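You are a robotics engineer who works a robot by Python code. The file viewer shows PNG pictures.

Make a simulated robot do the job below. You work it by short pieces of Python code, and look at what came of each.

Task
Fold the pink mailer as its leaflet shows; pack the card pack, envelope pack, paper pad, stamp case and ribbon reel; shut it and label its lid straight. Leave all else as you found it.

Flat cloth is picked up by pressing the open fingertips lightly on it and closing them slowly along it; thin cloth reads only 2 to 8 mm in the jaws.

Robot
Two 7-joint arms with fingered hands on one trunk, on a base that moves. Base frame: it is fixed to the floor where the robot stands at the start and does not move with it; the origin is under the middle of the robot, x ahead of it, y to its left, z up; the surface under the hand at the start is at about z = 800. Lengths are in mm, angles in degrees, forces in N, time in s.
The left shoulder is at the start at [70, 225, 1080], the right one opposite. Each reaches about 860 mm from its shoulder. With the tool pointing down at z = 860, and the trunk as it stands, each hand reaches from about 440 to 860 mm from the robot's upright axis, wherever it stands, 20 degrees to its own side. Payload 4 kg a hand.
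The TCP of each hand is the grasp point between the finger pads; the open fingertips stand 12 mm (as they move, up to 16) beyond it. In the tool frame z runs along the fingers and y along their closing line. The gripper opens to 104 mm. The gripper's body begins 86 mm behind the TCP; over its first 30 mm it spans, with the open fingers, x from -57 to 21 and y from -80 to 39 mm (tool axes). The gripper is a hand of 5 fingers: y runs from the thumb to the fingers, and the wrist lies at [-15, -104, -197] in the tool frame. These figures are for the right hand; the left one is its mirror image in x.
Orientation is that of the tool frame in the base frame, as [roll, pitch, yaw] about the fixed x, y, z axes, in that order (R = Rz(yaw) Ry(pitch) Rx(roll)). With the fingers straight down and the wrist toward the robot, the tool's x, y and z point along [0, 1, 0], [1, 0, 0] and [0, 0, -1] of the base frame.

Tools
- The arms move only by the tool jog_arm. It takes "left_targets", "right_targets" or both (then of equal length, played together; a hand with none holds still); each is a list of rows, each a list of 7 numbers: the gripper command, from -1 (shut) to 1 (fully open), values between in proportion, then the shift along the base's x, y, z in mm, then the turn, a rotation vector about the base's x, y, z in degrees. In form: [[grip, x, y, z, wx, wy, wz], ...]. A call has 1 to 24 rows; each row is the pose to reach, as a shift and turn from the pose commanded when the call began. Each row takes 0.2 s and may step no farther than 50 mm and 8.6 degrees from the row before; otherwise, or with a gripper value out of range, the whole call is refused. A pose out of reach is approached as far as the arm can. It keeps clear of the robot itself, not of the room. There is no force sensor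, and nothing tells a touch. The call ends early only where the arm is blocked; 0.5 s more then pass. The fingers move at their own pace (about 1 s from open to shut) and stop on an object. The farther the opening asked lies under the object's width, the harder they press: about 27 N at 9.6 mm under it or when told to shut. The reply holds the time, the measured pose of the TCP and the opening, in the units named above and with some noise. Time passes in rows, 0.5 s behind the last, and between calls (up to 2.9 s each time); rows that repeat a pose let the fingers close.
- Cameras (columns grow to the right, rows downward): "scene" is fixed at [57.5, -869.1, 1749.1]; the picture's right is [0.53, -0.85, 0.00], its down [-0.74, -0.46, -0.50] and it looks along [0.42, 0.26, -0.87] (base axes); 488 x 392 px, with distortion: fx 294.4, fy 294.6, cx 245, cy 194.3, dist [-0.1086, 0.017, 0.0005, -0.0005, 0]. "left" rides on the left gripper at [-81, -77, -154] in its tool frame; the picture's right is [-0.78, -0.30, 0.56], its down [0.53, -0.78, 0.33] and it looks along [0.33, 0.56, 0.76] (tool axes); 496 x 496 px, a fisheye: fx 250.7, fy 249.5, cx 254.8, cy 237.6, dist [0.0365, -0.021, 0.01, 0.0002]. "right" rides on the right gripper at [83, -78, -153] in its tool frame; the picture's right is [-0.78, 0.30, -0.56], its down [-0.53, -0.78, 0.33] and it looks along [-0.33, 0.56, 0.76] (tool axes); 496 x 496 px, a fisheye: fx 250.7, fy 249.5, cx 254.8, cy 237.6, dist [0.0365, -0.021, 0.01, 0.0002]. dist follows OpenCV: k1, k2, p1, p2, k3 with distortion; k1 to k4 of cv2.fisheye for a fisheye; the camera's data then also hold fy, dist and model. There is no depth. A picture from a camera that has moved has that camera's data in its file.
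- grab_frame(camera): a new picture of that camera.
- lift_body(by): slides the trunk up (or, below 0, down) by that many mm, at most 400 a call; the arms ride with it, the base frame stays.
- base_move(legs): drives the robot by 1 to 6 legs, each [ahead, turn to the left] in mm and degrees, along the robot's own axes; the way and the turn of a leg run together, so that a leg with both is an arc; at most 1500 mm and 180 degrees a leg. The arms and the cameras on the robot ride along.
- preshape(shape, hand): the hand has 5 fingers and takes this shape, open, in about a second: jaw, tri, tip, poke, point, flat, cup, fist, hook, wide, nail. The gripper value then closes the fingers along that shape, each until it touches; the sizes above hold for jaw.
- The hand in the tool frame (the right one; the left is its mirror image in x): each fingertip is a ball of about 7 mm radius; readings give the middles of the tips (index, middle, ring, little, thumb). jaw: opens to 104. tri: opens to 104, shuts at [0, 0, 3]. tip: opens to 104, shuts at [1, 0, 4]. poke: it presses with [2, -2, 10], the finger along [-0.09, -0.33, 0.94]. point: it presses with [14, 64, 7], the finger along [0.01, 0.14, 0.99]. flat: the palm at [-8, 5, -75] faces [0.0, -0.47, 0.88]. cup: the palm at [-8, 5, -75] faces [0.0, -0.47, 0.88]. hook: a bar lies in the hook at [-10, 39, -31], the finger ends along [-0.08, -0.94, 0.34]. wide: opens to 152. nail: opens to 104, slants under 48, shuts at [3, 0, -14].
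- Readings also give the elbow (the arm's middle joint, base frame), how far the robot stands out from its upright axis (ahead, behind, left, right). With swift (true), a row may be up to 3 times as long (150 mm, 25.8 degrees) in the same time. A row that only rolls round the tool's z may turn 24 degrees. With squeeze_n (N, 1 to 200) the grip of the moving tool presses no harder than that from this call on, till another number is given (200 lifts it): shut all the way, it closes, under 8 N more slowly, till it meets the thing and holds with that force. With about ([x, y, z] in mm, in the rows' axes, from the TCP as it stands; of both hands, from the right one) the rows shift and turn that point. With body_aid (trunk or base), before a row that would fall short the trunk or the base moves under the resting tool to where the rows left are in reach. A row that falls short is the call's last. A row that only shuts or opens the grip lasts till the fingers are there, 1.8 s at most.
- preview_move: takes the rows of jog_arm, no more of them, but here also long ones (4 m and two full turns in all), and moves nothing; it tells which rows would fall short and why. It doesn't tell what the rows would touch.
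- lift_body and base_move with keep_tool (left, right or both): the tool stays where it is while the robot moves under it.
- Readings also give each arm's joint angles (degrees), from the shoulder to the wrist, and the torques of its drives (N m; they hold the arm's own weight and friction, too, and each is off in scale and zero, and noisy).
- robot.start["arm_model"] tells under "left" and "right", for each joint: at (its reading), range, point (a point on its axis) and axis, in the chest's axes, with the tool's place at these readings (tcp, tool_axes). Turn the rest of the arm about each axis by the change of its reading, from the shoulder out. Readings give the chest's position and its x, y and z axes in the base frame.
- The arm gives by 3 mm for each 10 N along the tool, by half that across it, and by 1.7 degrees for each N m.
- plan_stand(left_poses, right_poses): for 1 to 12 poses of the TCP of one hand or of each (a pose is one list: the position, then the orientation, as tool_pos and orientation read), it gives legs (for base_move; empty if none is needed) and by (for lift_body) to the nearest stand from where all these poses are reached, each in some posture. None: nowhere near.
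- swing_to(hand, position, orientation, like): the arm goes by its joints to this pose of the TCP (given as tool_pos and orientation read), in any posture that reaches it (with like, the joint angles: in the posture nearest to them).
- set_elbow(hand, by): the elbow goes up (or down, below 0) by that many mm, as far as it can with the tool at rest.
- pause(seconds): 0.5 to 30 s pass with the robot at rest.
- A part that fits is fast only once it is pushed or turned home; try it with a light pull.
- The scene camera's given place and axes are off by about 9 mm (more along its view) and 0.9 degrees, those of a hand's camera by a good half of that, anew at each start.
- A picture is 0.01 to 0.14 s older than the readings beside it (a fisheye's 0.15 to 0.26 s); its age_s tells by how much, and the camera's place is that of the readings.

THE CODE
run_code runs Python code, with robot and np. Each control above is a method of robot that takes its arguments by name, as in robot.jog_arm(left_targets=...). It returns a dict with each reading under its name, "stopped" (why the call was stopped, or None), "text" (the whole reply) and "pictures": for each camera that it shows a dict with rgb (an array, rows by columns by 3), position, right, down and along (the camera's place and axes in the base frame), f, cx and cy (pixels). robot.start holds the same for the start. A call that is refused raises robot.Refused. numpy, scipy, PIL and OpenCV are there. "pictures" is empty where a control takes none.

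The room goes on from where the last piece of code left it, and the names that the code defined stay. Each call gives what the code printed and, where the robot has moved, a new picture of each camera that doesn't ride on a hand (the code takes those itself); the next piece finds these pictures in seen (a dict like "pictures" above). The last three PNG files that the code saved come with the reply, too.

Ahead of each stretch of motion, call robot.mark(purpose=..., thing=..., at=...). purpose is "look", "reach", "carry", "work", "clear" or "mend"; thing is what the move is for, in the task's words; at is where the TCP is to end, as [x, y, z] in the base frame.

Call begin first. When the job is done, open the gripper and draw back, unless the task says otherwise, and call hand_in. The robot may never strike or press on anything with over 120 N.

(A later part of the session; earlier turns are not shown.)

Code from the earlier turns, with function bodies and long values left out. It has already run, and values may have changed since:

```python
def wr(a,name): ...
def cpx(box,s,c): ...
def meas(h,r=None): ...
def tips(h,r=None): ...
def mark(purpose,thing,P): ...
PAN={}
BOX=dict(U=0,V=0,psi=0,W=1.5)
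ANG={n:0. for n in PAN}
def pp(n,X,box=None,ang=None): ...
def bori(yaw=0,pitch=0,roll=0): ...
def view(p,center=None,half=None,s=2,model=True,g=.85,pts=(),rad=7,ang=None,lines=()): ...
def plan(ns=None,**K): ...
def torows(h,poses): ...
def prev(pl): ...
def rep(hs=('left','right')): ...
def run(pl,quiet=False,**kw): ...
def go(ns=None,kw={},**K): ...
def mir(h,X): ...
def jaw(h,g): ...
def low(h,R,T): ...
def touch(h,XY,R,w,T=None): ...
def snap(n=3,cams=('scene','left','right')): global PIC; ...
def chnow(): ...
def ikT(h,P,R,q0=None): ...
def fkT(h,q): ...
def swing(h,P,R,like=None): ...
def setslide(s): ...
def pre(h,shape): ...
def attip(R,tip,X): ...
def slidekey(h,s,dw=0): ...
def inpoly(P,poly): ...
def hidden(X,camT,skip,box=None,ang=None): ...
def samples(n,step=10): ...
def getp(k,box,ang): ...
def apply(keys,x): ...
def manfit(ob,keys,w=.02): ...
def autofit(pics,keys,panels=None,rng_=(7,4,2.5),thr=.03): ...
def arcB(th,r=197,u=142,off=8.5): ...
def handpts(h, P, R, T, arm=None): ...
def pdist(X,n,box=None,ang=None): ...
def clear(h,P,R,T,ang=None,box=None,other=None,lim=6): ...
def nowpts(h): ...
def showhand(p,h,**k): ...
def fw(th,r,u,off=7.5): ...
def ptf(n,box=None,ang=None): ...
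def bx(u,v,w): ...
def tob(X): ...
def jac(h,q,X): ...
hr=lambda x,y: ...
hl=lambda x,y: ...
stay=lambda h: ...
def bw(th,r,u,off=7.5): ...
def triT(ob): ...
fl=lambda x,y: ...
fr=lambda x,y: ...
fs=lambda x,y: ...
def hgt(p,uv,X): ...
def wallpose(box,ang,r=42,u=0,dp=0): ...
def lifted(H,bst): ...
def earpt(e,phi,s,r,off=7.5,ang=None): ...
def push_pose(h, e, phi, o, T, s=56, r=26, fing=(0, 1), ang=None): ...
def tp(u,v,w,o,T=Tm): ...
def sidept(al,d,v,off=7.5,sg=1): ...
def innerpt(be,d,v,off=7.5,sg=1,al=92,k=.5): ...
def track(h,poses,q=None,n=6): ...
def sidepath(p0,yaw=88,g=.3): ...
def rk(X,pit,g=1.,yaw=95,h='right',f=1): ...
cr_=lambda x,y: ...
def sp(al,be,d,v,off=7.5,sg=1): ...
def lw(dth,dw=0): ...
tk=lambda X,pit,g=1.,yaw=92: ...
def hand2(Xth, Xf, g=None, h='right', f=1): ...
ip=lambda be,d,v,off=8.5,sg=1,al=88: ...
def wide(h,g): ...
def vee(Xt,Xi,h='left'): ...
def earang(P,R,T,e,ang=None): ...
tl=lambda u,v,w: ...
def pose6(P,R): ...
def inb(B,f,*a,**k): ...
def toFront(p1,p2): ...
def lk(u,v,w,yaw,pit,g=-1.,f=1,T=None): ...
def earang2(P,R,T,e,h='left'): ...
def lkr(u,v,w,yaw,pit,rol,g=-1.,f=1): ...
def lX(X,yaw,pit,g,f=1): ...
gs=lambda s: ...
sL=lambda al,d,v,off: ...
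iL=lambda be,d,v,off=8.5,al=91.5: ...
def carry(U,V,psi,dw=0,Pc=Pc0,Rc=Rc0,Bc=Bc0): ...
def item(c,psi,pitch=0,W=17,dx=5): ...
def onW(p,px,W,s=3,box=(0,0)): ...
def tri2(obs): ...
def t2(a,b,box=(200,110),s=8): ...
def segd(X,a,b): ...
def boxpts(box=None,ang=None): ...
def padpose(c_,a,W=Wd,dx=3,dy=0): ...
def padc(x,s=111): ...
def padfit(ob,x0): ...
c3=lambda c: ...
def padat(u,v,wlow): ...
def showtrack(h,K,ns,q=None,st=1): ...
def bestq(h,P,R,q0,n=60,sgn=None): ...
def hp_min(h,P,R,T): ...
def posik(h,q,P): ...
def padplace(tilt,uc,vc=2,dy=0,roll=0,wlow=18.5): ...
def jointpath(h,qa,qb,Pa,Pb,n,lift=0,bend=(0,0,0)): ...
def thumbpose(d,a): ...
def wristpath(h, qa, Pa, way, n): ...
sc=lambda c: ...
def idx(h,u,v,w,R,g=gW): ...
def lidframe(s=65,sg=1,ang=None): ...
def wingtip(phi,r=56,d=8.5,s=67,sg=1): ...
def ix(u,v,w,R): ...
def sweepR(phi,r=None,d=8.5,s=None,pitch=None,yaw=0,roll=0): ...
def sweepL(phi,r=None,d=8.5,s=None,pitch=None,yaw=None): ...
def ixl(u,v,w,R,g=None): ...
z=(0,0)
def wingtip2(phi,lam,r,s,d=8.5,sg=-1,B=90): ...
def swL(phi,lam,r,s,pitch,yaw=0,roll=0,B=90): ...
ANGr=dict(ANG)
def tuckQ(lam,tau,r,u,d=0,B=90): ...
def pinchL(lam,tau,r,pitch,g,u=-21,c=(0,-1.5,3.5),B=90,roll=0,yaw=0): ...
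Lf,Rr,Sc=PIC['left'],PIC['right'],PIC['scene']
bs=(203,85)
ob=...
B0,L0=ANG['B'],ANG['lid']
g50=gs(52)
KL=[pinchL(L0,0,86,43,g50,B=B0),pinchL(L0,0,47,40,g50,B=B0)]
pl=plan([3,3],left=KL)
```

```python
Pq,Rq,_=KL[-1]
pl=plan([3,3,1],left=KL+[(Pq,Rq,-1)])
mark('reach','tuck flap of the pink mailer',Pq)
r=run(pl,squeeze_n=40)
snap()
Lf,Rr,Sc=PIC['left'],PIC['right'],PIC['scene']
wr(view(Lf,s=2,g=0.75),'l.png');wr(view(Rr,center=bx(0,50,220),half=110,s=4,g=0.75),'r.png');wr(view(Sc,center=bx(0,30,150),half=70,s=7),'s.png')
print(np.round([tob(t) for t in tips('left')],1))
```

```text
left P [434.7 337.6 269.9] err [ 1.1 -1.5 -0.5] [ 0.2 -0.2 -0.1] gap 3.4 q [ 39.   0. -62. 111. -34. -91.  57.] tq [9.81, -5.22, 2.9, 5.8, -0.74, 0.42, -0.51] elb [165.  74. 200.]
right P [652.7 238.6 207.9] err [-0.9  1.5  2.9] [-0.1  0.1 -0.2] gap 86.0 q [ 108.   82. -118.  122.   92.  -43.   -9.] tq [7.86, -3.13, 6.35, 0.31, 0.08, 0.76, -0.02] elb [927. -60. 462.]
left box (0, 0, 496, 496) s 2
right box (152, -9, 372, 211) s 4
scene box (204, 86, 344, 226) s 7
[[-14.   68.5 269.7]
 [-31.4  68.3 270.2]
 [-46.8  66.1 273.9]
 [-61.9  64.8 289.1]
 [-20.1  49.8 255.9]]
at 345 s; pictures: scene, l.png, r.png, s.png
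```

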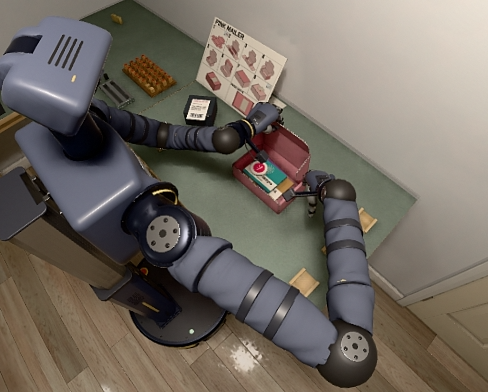

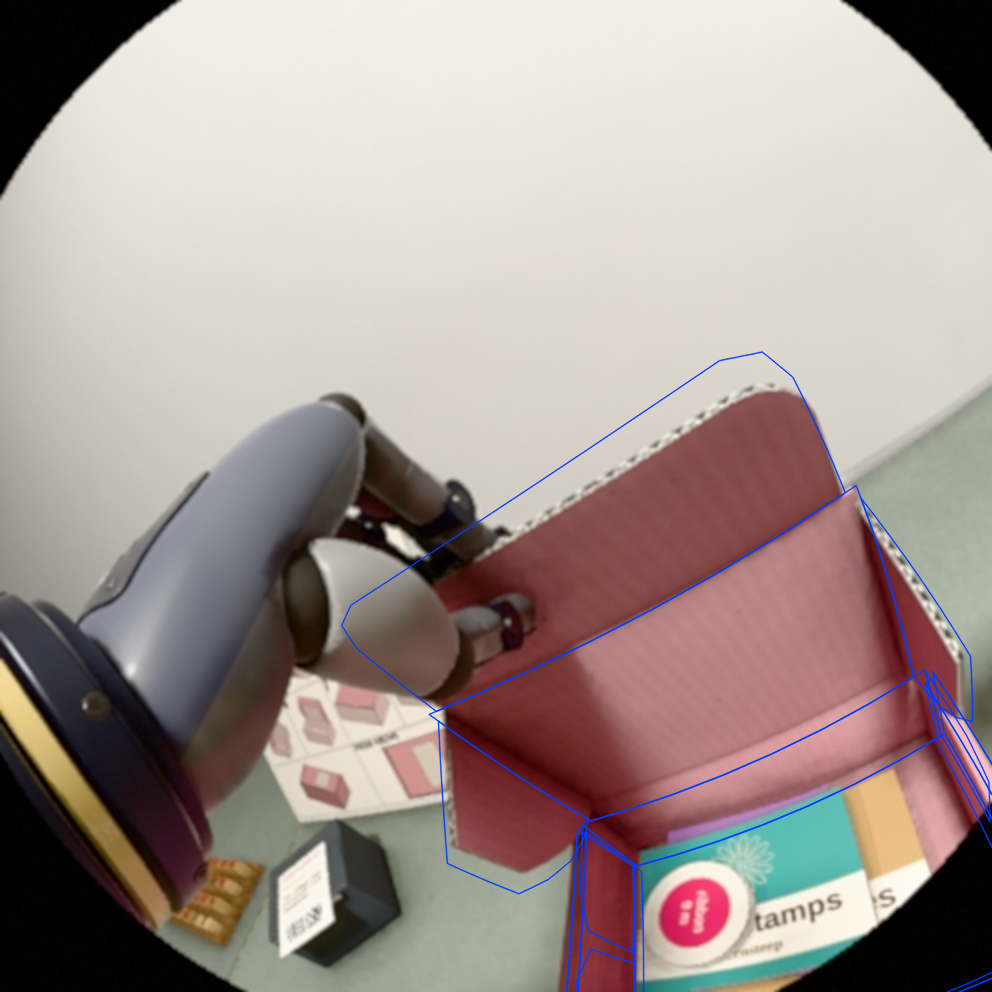

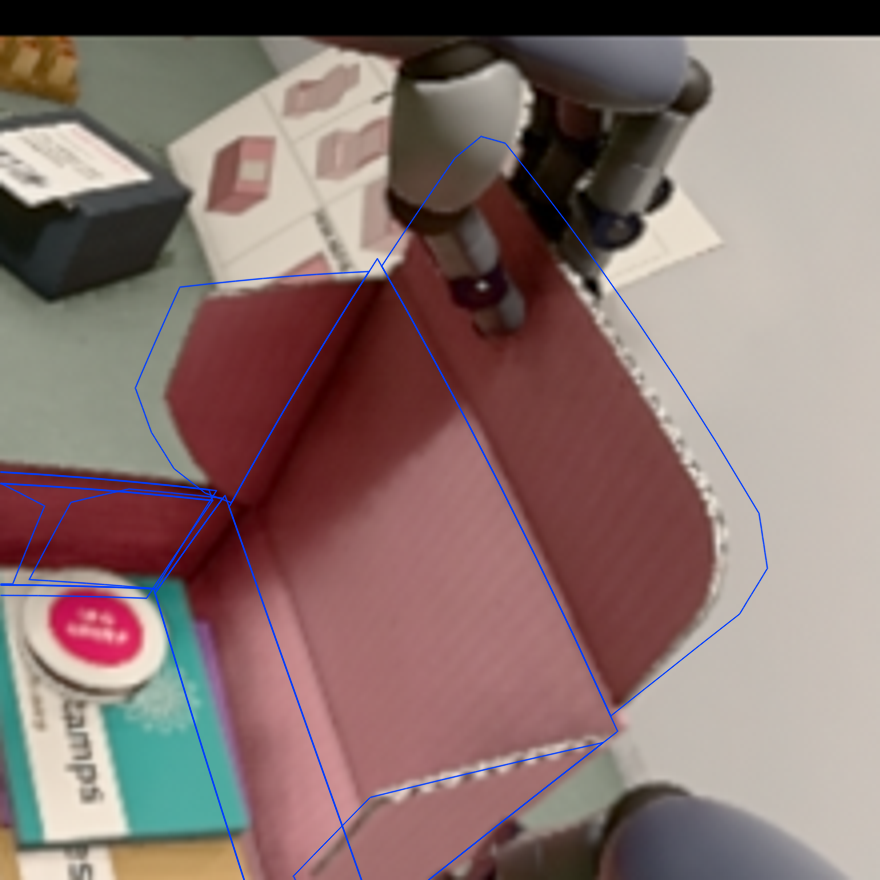

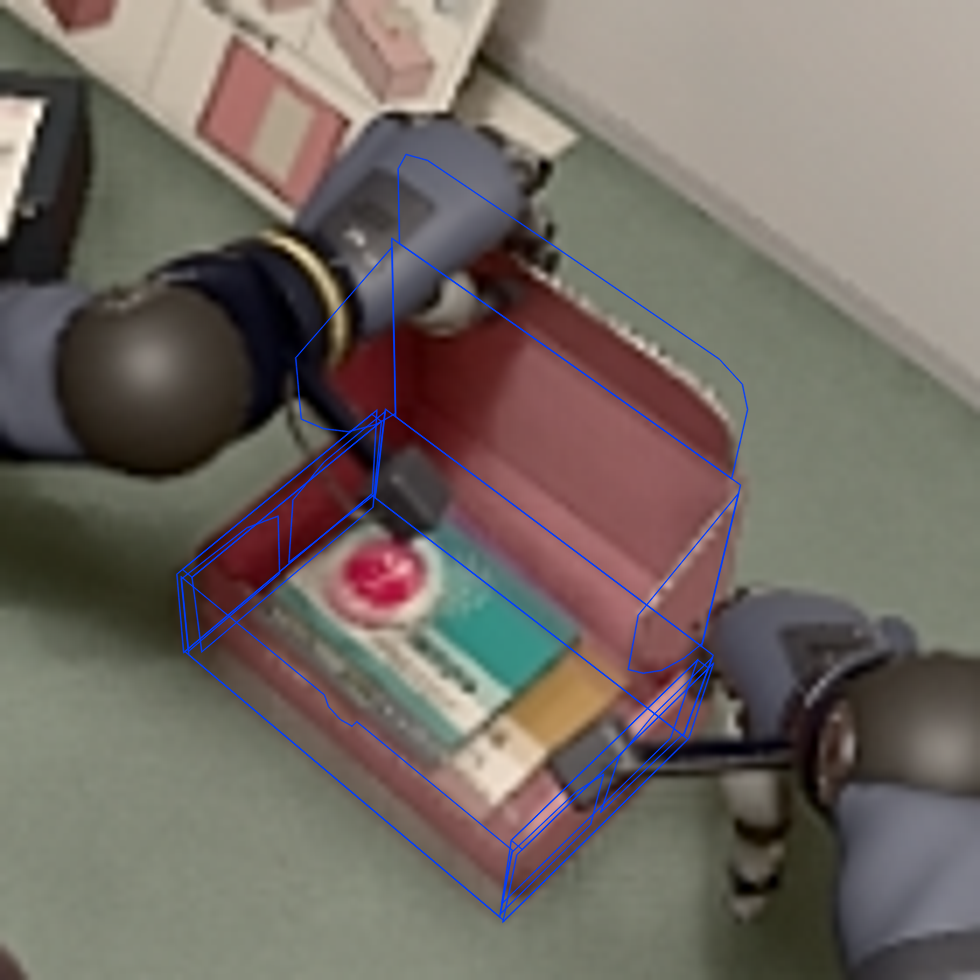

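```python
print(np.round(tob(tips('left')[0]),1))
snap()
Lf,Rr,Sc=PIC['left'],PIC['right'],PIC['scene']
wr(view(Lf,s=2,g=0.75),'l.png');wr(view(Rr,center=bx(0,20,150),half=140,s=3.5,g=0.75),'r.png');wr(view(Sc,center=bx(0,30,150),half=70,s=7),'s.png')
```

```text
[-14.   68.5 269.7]
left box (0, 0, 496, 496) s 2
Traceback (most recent call last):
  File "code249", line 4, in <module>
    wr(view(Lf,s=2,g=0.75),'l.png');wr(view(Rr,center=bx(0,20,150),half=140,s=3.5,g=0.75),'r.png');wr(view(Sc,center=bx(0,30,150),half=70,s=7),'s.png')
                                       ~~~~^^^^^^^^^^^^^^^^^^^^^^^^^^^^^^^^^^^^^^^^^^^^^^
  File "code13", line 35, in view
    a=np.ascontiguousarray(cr(q,box,s,g))
                           ~~^^^^^^^^^^^
  File "code4", line 25, in cr
    return np.array(im.resize((im.width*s,im.height*s),Image.BICUBIC))
                    ~~~~~~~~~^^^^^^^^^^^^^^^^^^^^^^^^^^^^^^^^^^^^^^^^
TypeError: 'float' object cannot be interpreted as an integer
at 345 s; pictures: l.png
```

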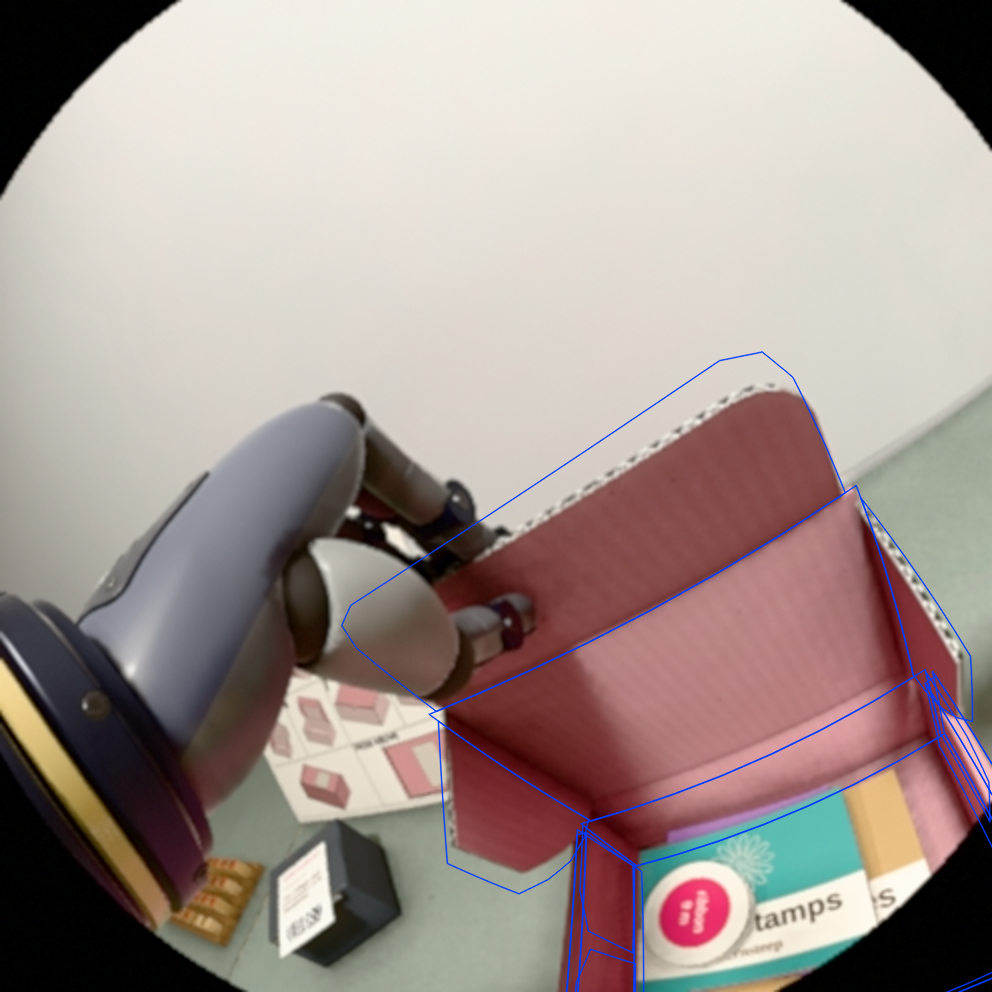

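```python
wr(view(Rr,center=bx(0,20,150),half=130,s=4,g=0.75),'r.png');wr(view(Sc,center=bx(0,30,150),half=70,s=7),'s.png');wr(view(Sc,center=bx(0,30,150),half=70,s=7,model=False),'s2.png')
```

```text
right box (84, 3, 344, 263) s 4
scene box (204, 86, 344, 226) s 7
scene box (204, 86, 344, 226) s 7
at 345 s; pictures: r.png, s.png, s2.png
```

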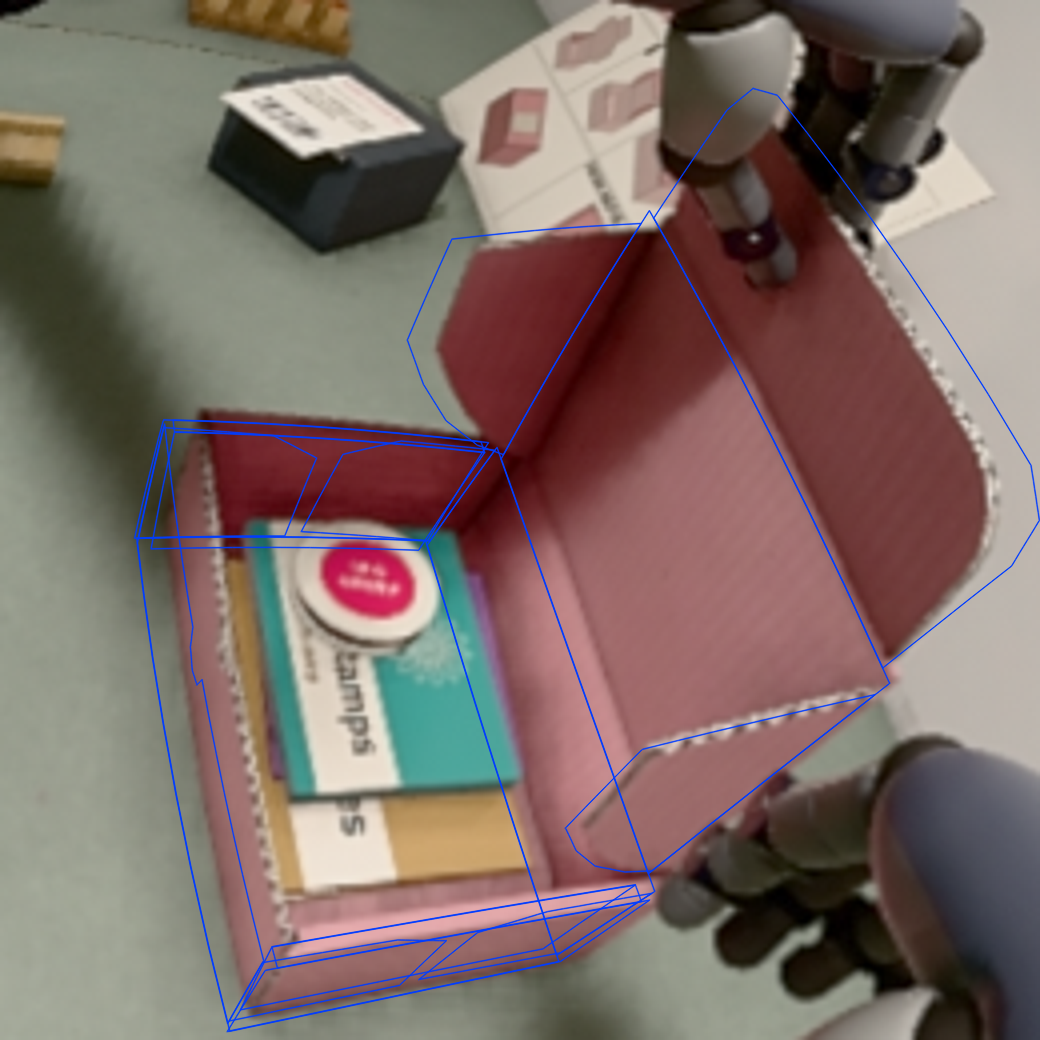

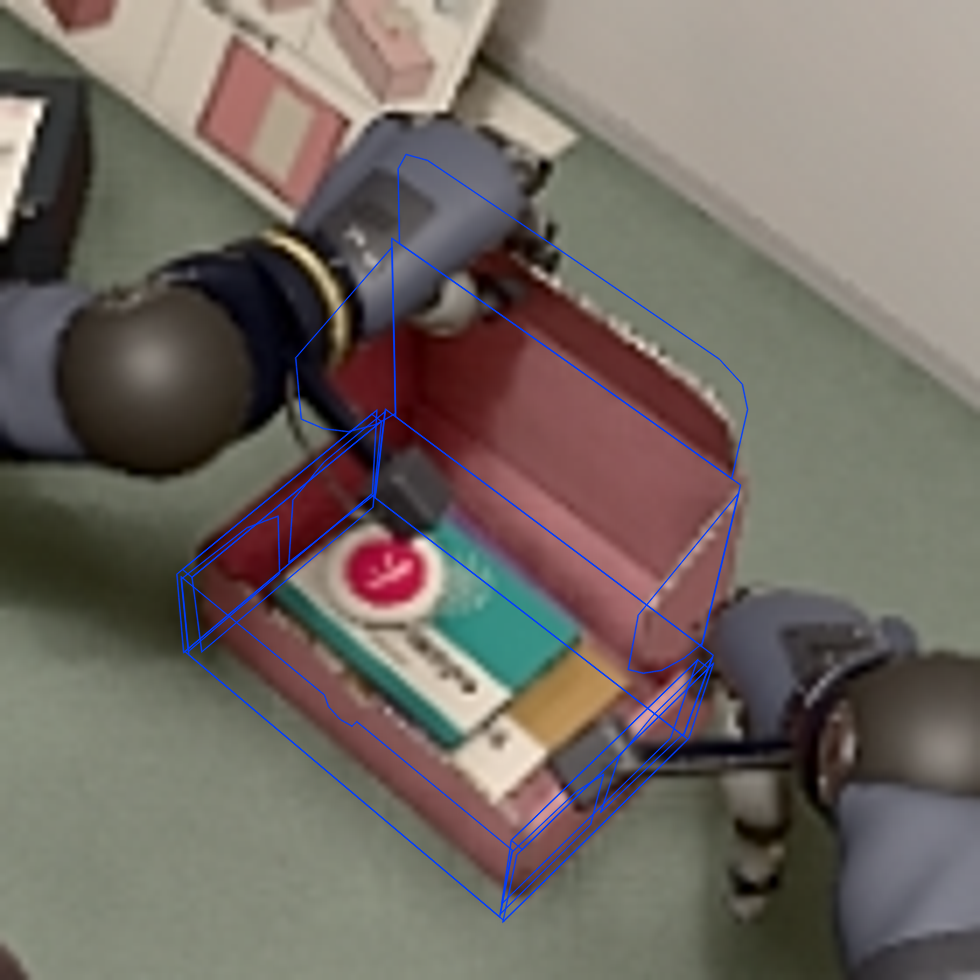

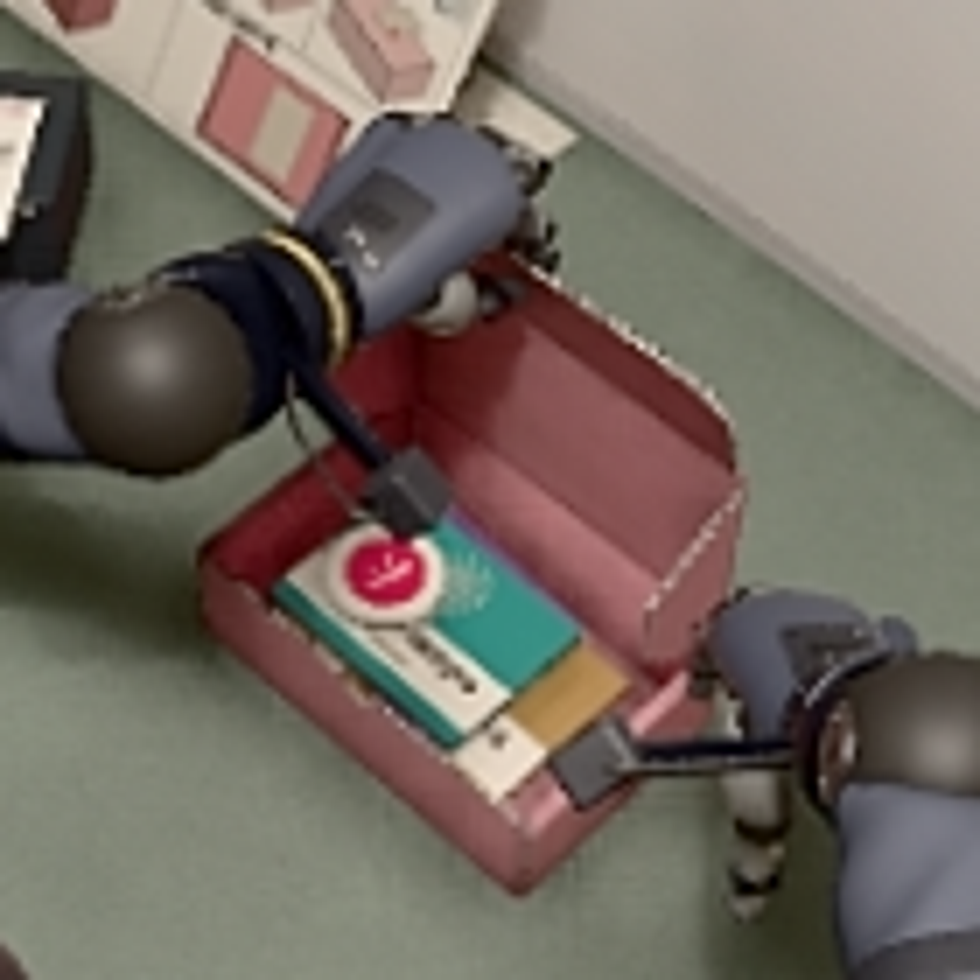

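```python
bs=(204,86); br=(84,3)
ANG.update(tuck=20); BOX['V']+=14
ob=[(Rr,'lid',[105,293.5,0],cpx(br,4,(899,678))),(Lf,'lid',[105,293.5,0],cpx(z,2,(851,489))),(Sc,'lid',[105,293.5,0],cpx(bs,7,(745,482))),
    (Rr,'wR',[171.5,264,0],cpx(br,4,(648,755))),(Rr,'wR',[171.5,214,0],cpx(br,4,(580,828))),(Lf,'wR',[171.5,264,0],cpx(z,2,(958,645))),
    (Rr,'wL',[-171.5,264,0],cpx(br,4,(477,248))),(Rr,'wL',[-171.5,214,0],cpx(br,4,(437,348))),(Lf,'wL',[-171.5,264,0],cpx(z,2,(452,845))),(Lf,'wL',[-171.5,214,0],cpx(z,2,(520,872))),
    (Rr,'lid',[-105,287,0],cpx(br,4,(655,228))),
    (Rr,'tuck',[96,358,0],cpx(br,4,(992,510))),(Lf,'tuck',[96,358,0],cpx(z,2,(788,388))),
    (Rr,'F',[112.5,-149,0],cpx(br,4,(290,950))),(Rr,'F',[-112.5,-149,0],cpx(br,4,(203,414))),(Sc,'F',[112.5,-149,0],cpx(bs,7,(522,830))),(Sc,'F',[-112.5,-149,0],cpx(bs,7,(200,555))),
    (Rr,'base',[115.5,-75,0],cpx(br,4,(250,1015))),(Sc,'base',[115.5,-75,0],cpx(bs,7,(521,897))),(Rr,'B',[-105,149,0],cpx(br,4,(530,462))),(Lf,'B',[-105,149,0],cpx(z,2,(592,800))),(Rr,'base',[115.5,75,0],cpx(br,4,(578,952)))]
manfit(ob,['U','V','psi','B','lid','wR','wL','tuck','rx','ry','W'])
wr(view(Lf,s=2,g=0.75),'l.png');wr(view(Rr,center=bx(0,20,150),half=130,s=4,g=0.75),'r.png')
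print(np.round([tob(t) for t in tips('left')],1))
O=pp('tuck',np.array([0,293.5,0.])); e1=pp('tuck',np.array([0,294.5,0.]))-O; n1=pp('tuck',np.array([0,293.5,1.]))-O
print(np.round([[(t-O)@e1,(t-O)@n1] for t in tips('left')],1))
```

```text
{'U': 453.9, 'V': 292.0, 'psi': 1.3, 'B': 86.3, 'lid': 10.5, 'wR': 87.1, 'wL': 87.5, 'tuck': 16.8, 'rx': 0.3, 'ry': -0.1, 'W': -0.5} [-1.1  0.5 -2.2 -1.9 -0.2 -0.7  1.4 -0.1  0.9  0.6  0.8  2.3 -0.9 -0.  -0.8 -0.5  0.2  0.1  0.3  0.2  1.1  0.9 -2.7  2.5 -0.6 -2.   0.3 -2.3 -0.3  1.5 -0.5
  0.  -0.4 -0.1  0.2 -0.2 -1.6  0.8 -0.   0.1 -0.5  0.2  0.3  0.8]
left box (0, 0, 496, 496) s 2
right box (93, 2, 353, 262) s 4
[[-12.4  54.1 269.7]
 [-29.8  53.5 270.2]
 [-45.2  50.9 273.9]
 [-60.3  49.2 289.1]
 [-18.1  35.2 255.9]]
[[ 49.9 -14.6]
 [ 50.7 -14.3]
 [ 55.2 -13.4]
 [ 69.8 -18. ]
 [ 45.    8.2]]
at 345 s; pictures: l.png, r.png
```

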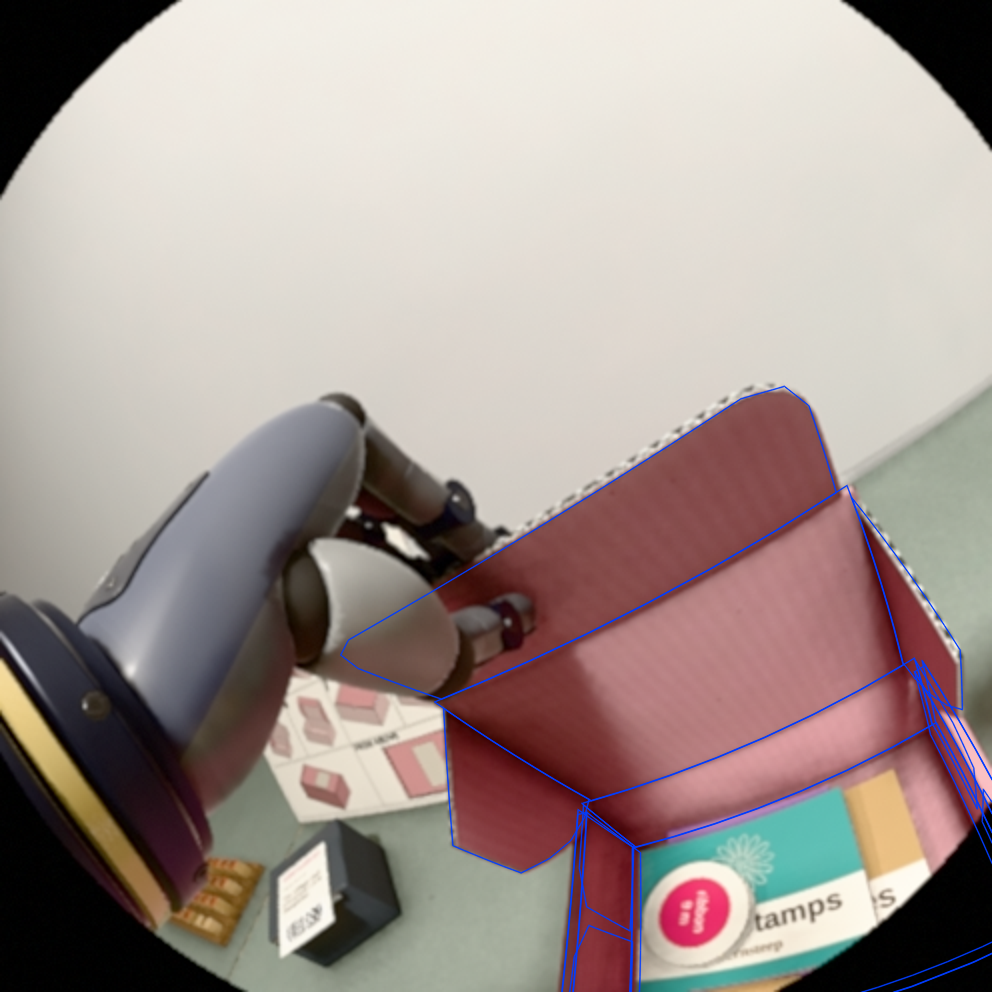

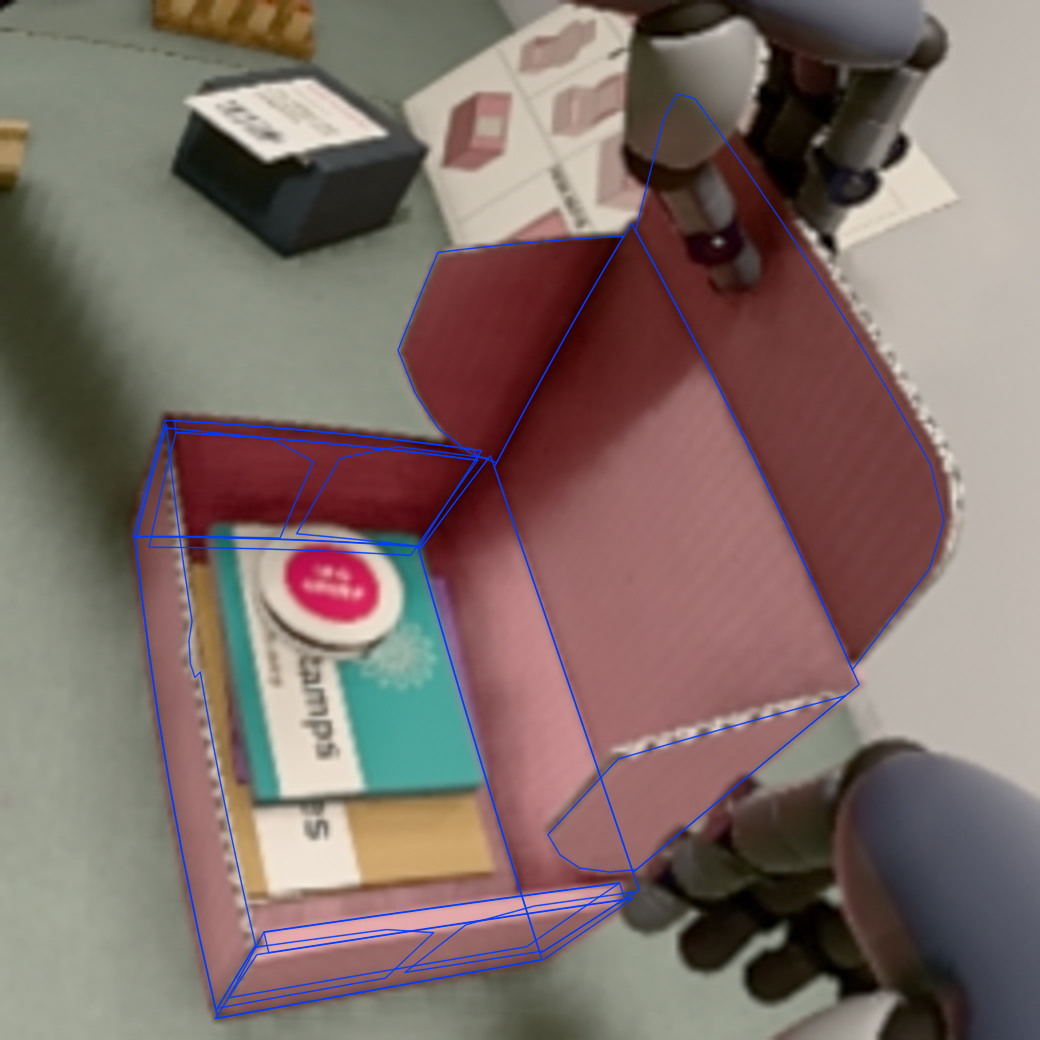

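```python
BOX.update(rx=0,ry=0,W=1); ANG.update(wR=89,wL=88)
B0=ANG['B']
Pm,Rm=meas('left'); Pc,Rc,_=stay('left'); Tp=(tips('left')-Pm)@Rm; print(np.round(Tp,1))
cT=(Tp[[0,1]].mean(0)+Tp[4])/2; cT[0]=0
Qn=Pm+Rm@cT; O=pp('tuck',np.array([0,293.5,0.])); e1=pp('tuck',np.array([0,294.5,0.]))-O; n1=pp('tuck',np.array([0,293.5,1.]))-O; uu=pp('tuck',np.array([1,293.5,0.]))-O
r0,d0,u0=(Qn-O)@e1,-(Qn-O)@n1,(Qn-O)@uu; print(r0,d0,u0,cT)
def fold(lam,tau,pitch,yaw,press=0):
    Q,a=tuckQ(lam,tau,r0,u0,d0,B=B0); R=bori(yaw,pitch)
    return Q-R@cT-(Pm-Pc)-np.array([0,0,press]),R,-1
Fs=[(16,26,52,1.4,1),(20,38,66,1,1.5),(22,52,79,.5,1.5),(22,66,88,0,1.5),(22,80,94,0,2)]
KL=[fold(*f) for f in Fs]
ns=[2,2,2,2,1]
pl=plan(ns,left=KL)
print(prev(pl)['text'][:60])
for f,(P,R,g) in zip(Fs,KL):
    a=dict(ANG); a.update(lid=f[0],tuck=f[1]); print(np.round(tob(P)),clear('left',P,R,Tp,ang=a,other=nowpts('right'),lim=25))
showtrack('left',KL,ns,st=2)
```

```text
[[ -6.    5.9   5.3]
 [ 11.4   6.1   4.7]
 [ 26.8   6.8   0.4]
 [ 41.9  15.6 -12.1]
 [  0.1 -17.3   3.7]]
46.90832533318651 1.4886590559998976 -18.202282409183486 [ 0.  -5.6  4.3]
9 rows: every row is in reach
left fingertips at the last pose, as now bent (base frame): [[587.0, -615.0, 1012.0], [589.0, -599.0, 1013.0], [593.0, -582.0, 1013.0], [583.0, -565.0, 1023.0], [588.0, -610.0, 999.0]]
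every row is in reach
left fingertips at the last pose, as n
[-19.  22. 261.] {'tuck:f0': 6.1, 'tuck:th': 1.4, 'tuck:f3': 10.5, 'tuck:f2': 5.2, 'tuck:f1': 5.9, 'hands': (100, 'cam')}
[-19.   1. 249.] {'tuck:f0': 5.4, 'tuck:th': 2.2, 'tuck:f3': 10.8, 'tuck:f2': 4.9, 'tuck:f1': 5.3, 'hands': (139, 'cam')}
[-19. -12. 236.] {'tuck:f0': 4.9, 'tuck:th': 2.8, 'tuck:f3': 11.7, 'tuck:f2': 4.9, 'tuck:f1': 4.9, 'hands': (146, 'f0')}
[-19. -16. 224.] {'tuck:f0': 4.5, 'tuck:th': 3.3, 'tuck:f3': 13.0, 'tuck:f2': 5.1, 'tuck:f1': 4.6, 'hands': (146, 'f0')}
[-19. -16. 212.] {'tuck:f0': 3.5, 'tuck:th': 4.0, 'tuck:f3': 14.5, 'tuck:f2': 4.8, 'tuck:f1': 3.7, 'hands': (146, 'f0')}
0 [434. 327. 267.] [ 37.   2. -66. 112. -40. -90.  60.] 0.3 [157.  64. 190.]
2 [434. 302. 256.] [ 34.   6. -76. 111. -58. -87.  70.] 0.0 [134.  46. 177.]
4 [435. 285. 242.] [ 33.   9. -84. 105. -76. -86.  83.] 0.0 [119.  37. 173.]
6 [435. 277. 230.] [ 33.   9. -88.  97. -87. -89.  92.] 0.2 [117.  37. 173.]
8 [435. 275. 212.] [ 33.   8. -92.  85. -97. -94. 102.] 0.0 [127.  39. 173.]
at 345 s; pictures: scene
```

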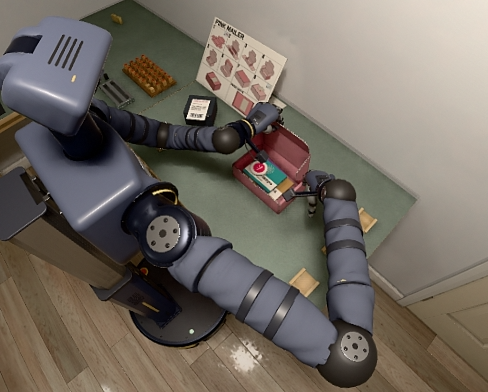

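```python
mark('work','tuck flap of the pink mailer',KL[-1][0])
r=run(pl)
snap()
Lf,Rr,Sc=PIC['left'],PIC['right'],PIC['scene']
ANG.update(lid=22,tuck=80)
wr(view(Lf,s=2,g=0.75),'l.png');wr(view(Rr,center=bx(0,0,130),half=130,s=4,g=0.75),'r.png');wr(view(Sc,center=bx(0,0,130),half=70,s=7),'s.png')
print(np.round([tob(t) for t in tips('left')],1))
```

```text
left P [436.2 274.1 214. ] err [ 1.1 -1.2  2.4] [ 0.6  0.3 -0.2] gap 0.1 q [ 33.   7. -92.  84. -98. -93. 102.] tq [7.03, -4.35, 2.25, 5.37, 0.34, 0.32, -0.25] elb [129.  36. 174.]
right P [653.  239.  206.8] err [-0.5  1.9  1.8] [-0.1  0.1 -0.2] gap 86.0 q [ 108.   82. -118.  122.   92.  -43.   -9.] tq [8.22, -2.84, 6.37, 0.23, 0.14, 0.76, -0.07] elb [927. -60. 462.]
left box (0, 0, 496, 496) s 2
right box (74, 10, 334, 270) s 4
scene box (199, 91, 339, 231) s 7
[[-11.3 -13.2 215.5]
 [-28.9 -16.1 216.2]
 [-45.7 -17.4 216.3]
 [-61.4 -30.8 221.8]
 [-17.9 -14.6 203.8]]
at 347 s; pictures: scene, l.png, r.png, s.png
```

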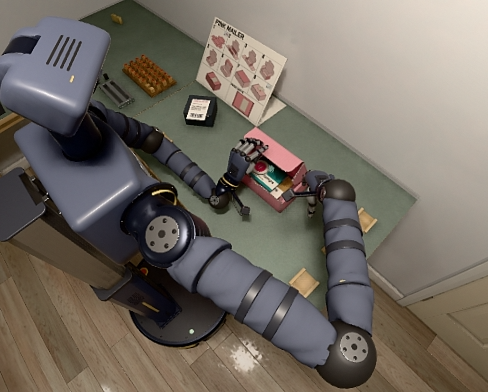

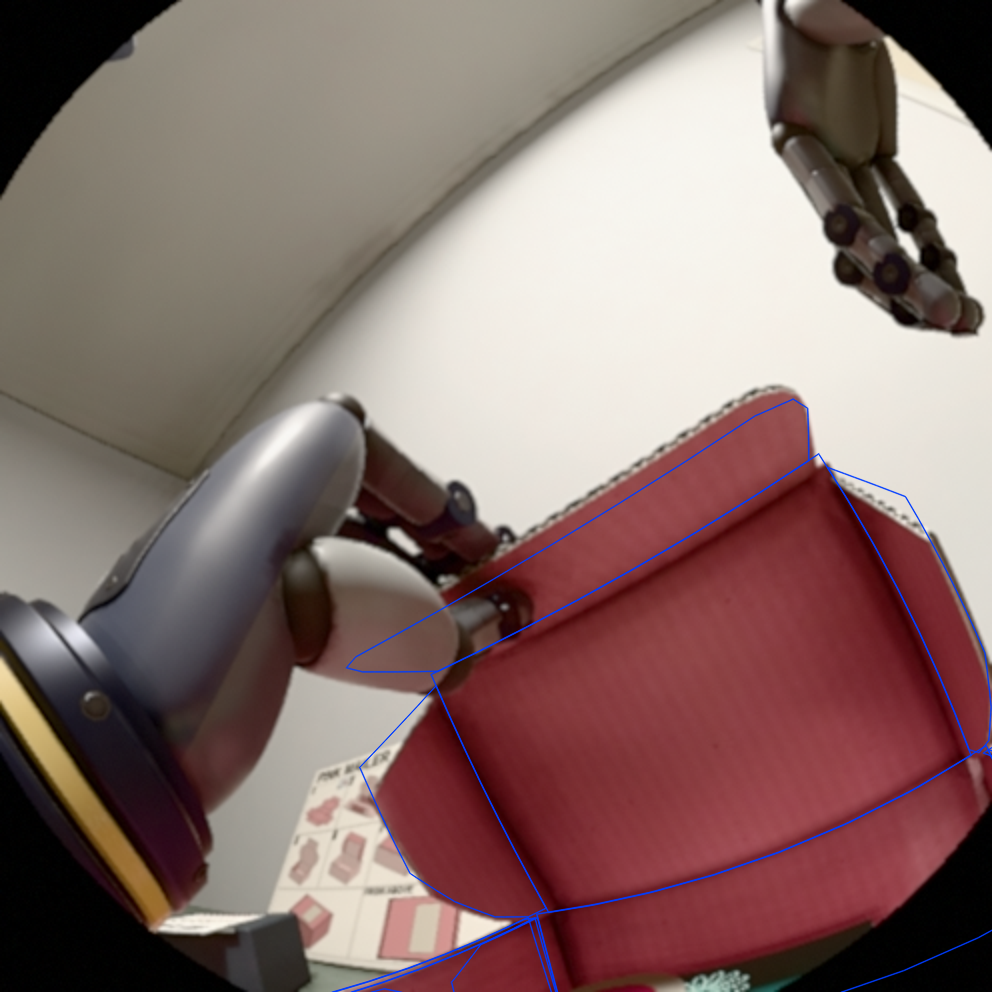

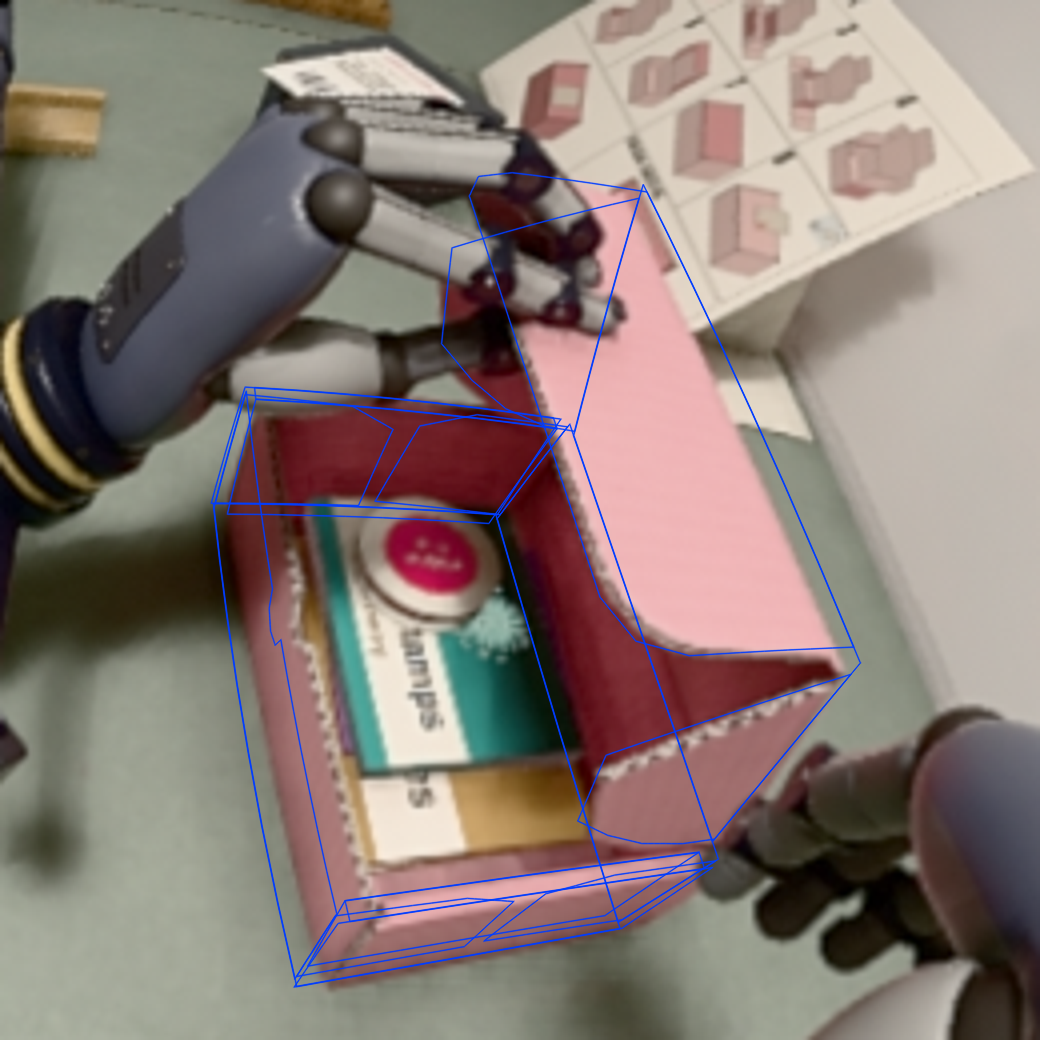

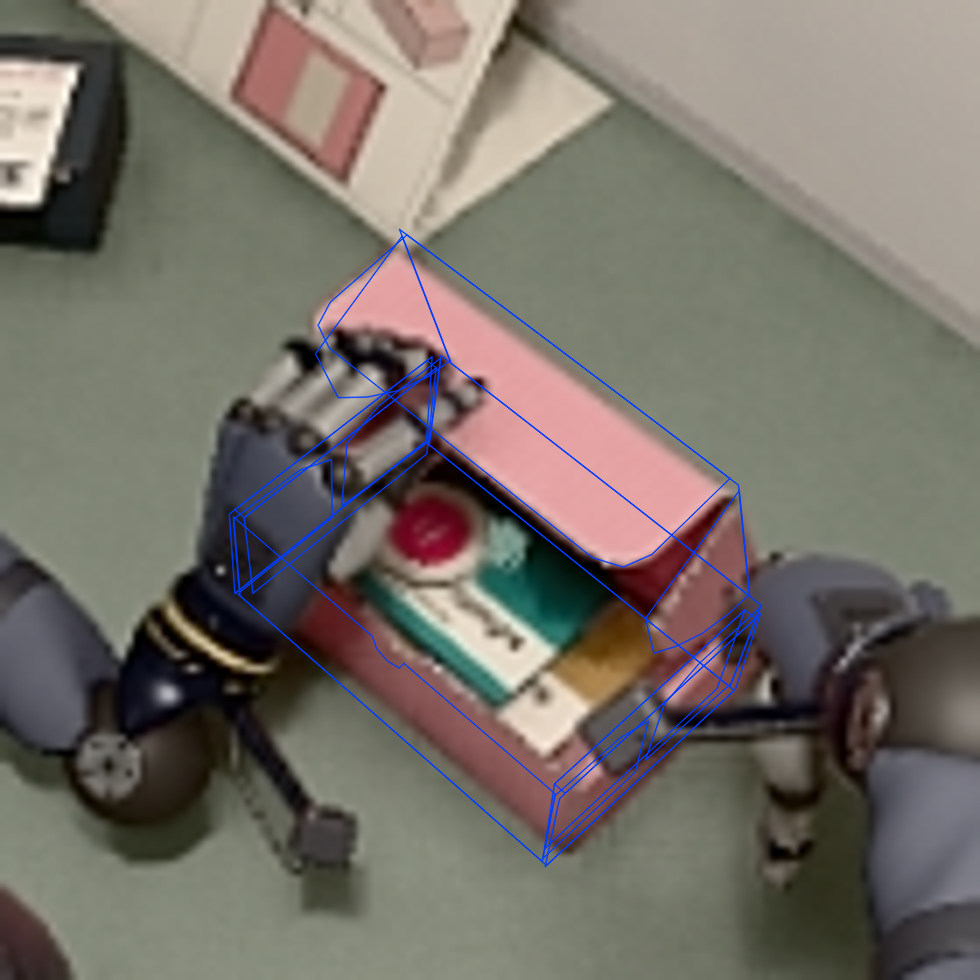

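```python
snap()
Lf,Rr,Sc=PIC['left'],PIC['right'],PIC['scene']
wr(view(Rr,center=bx(0,0,130),half=130,s=4,g=0.75,model=False),'r.png');wr(view(Sc,center=bx(0,0,130),half=70,s=7,model=False),'s.png');wr(view(Lf,s=2,g=0.7,model=False),'l.png')
```

```text
right box (74, 10, 334, 270) s 4
scene box (199, 91, 339, 231) s 7
left box (0, 0, 496, 496) s 2
at 347 s; pictures: r.png, s.png, l.png
```

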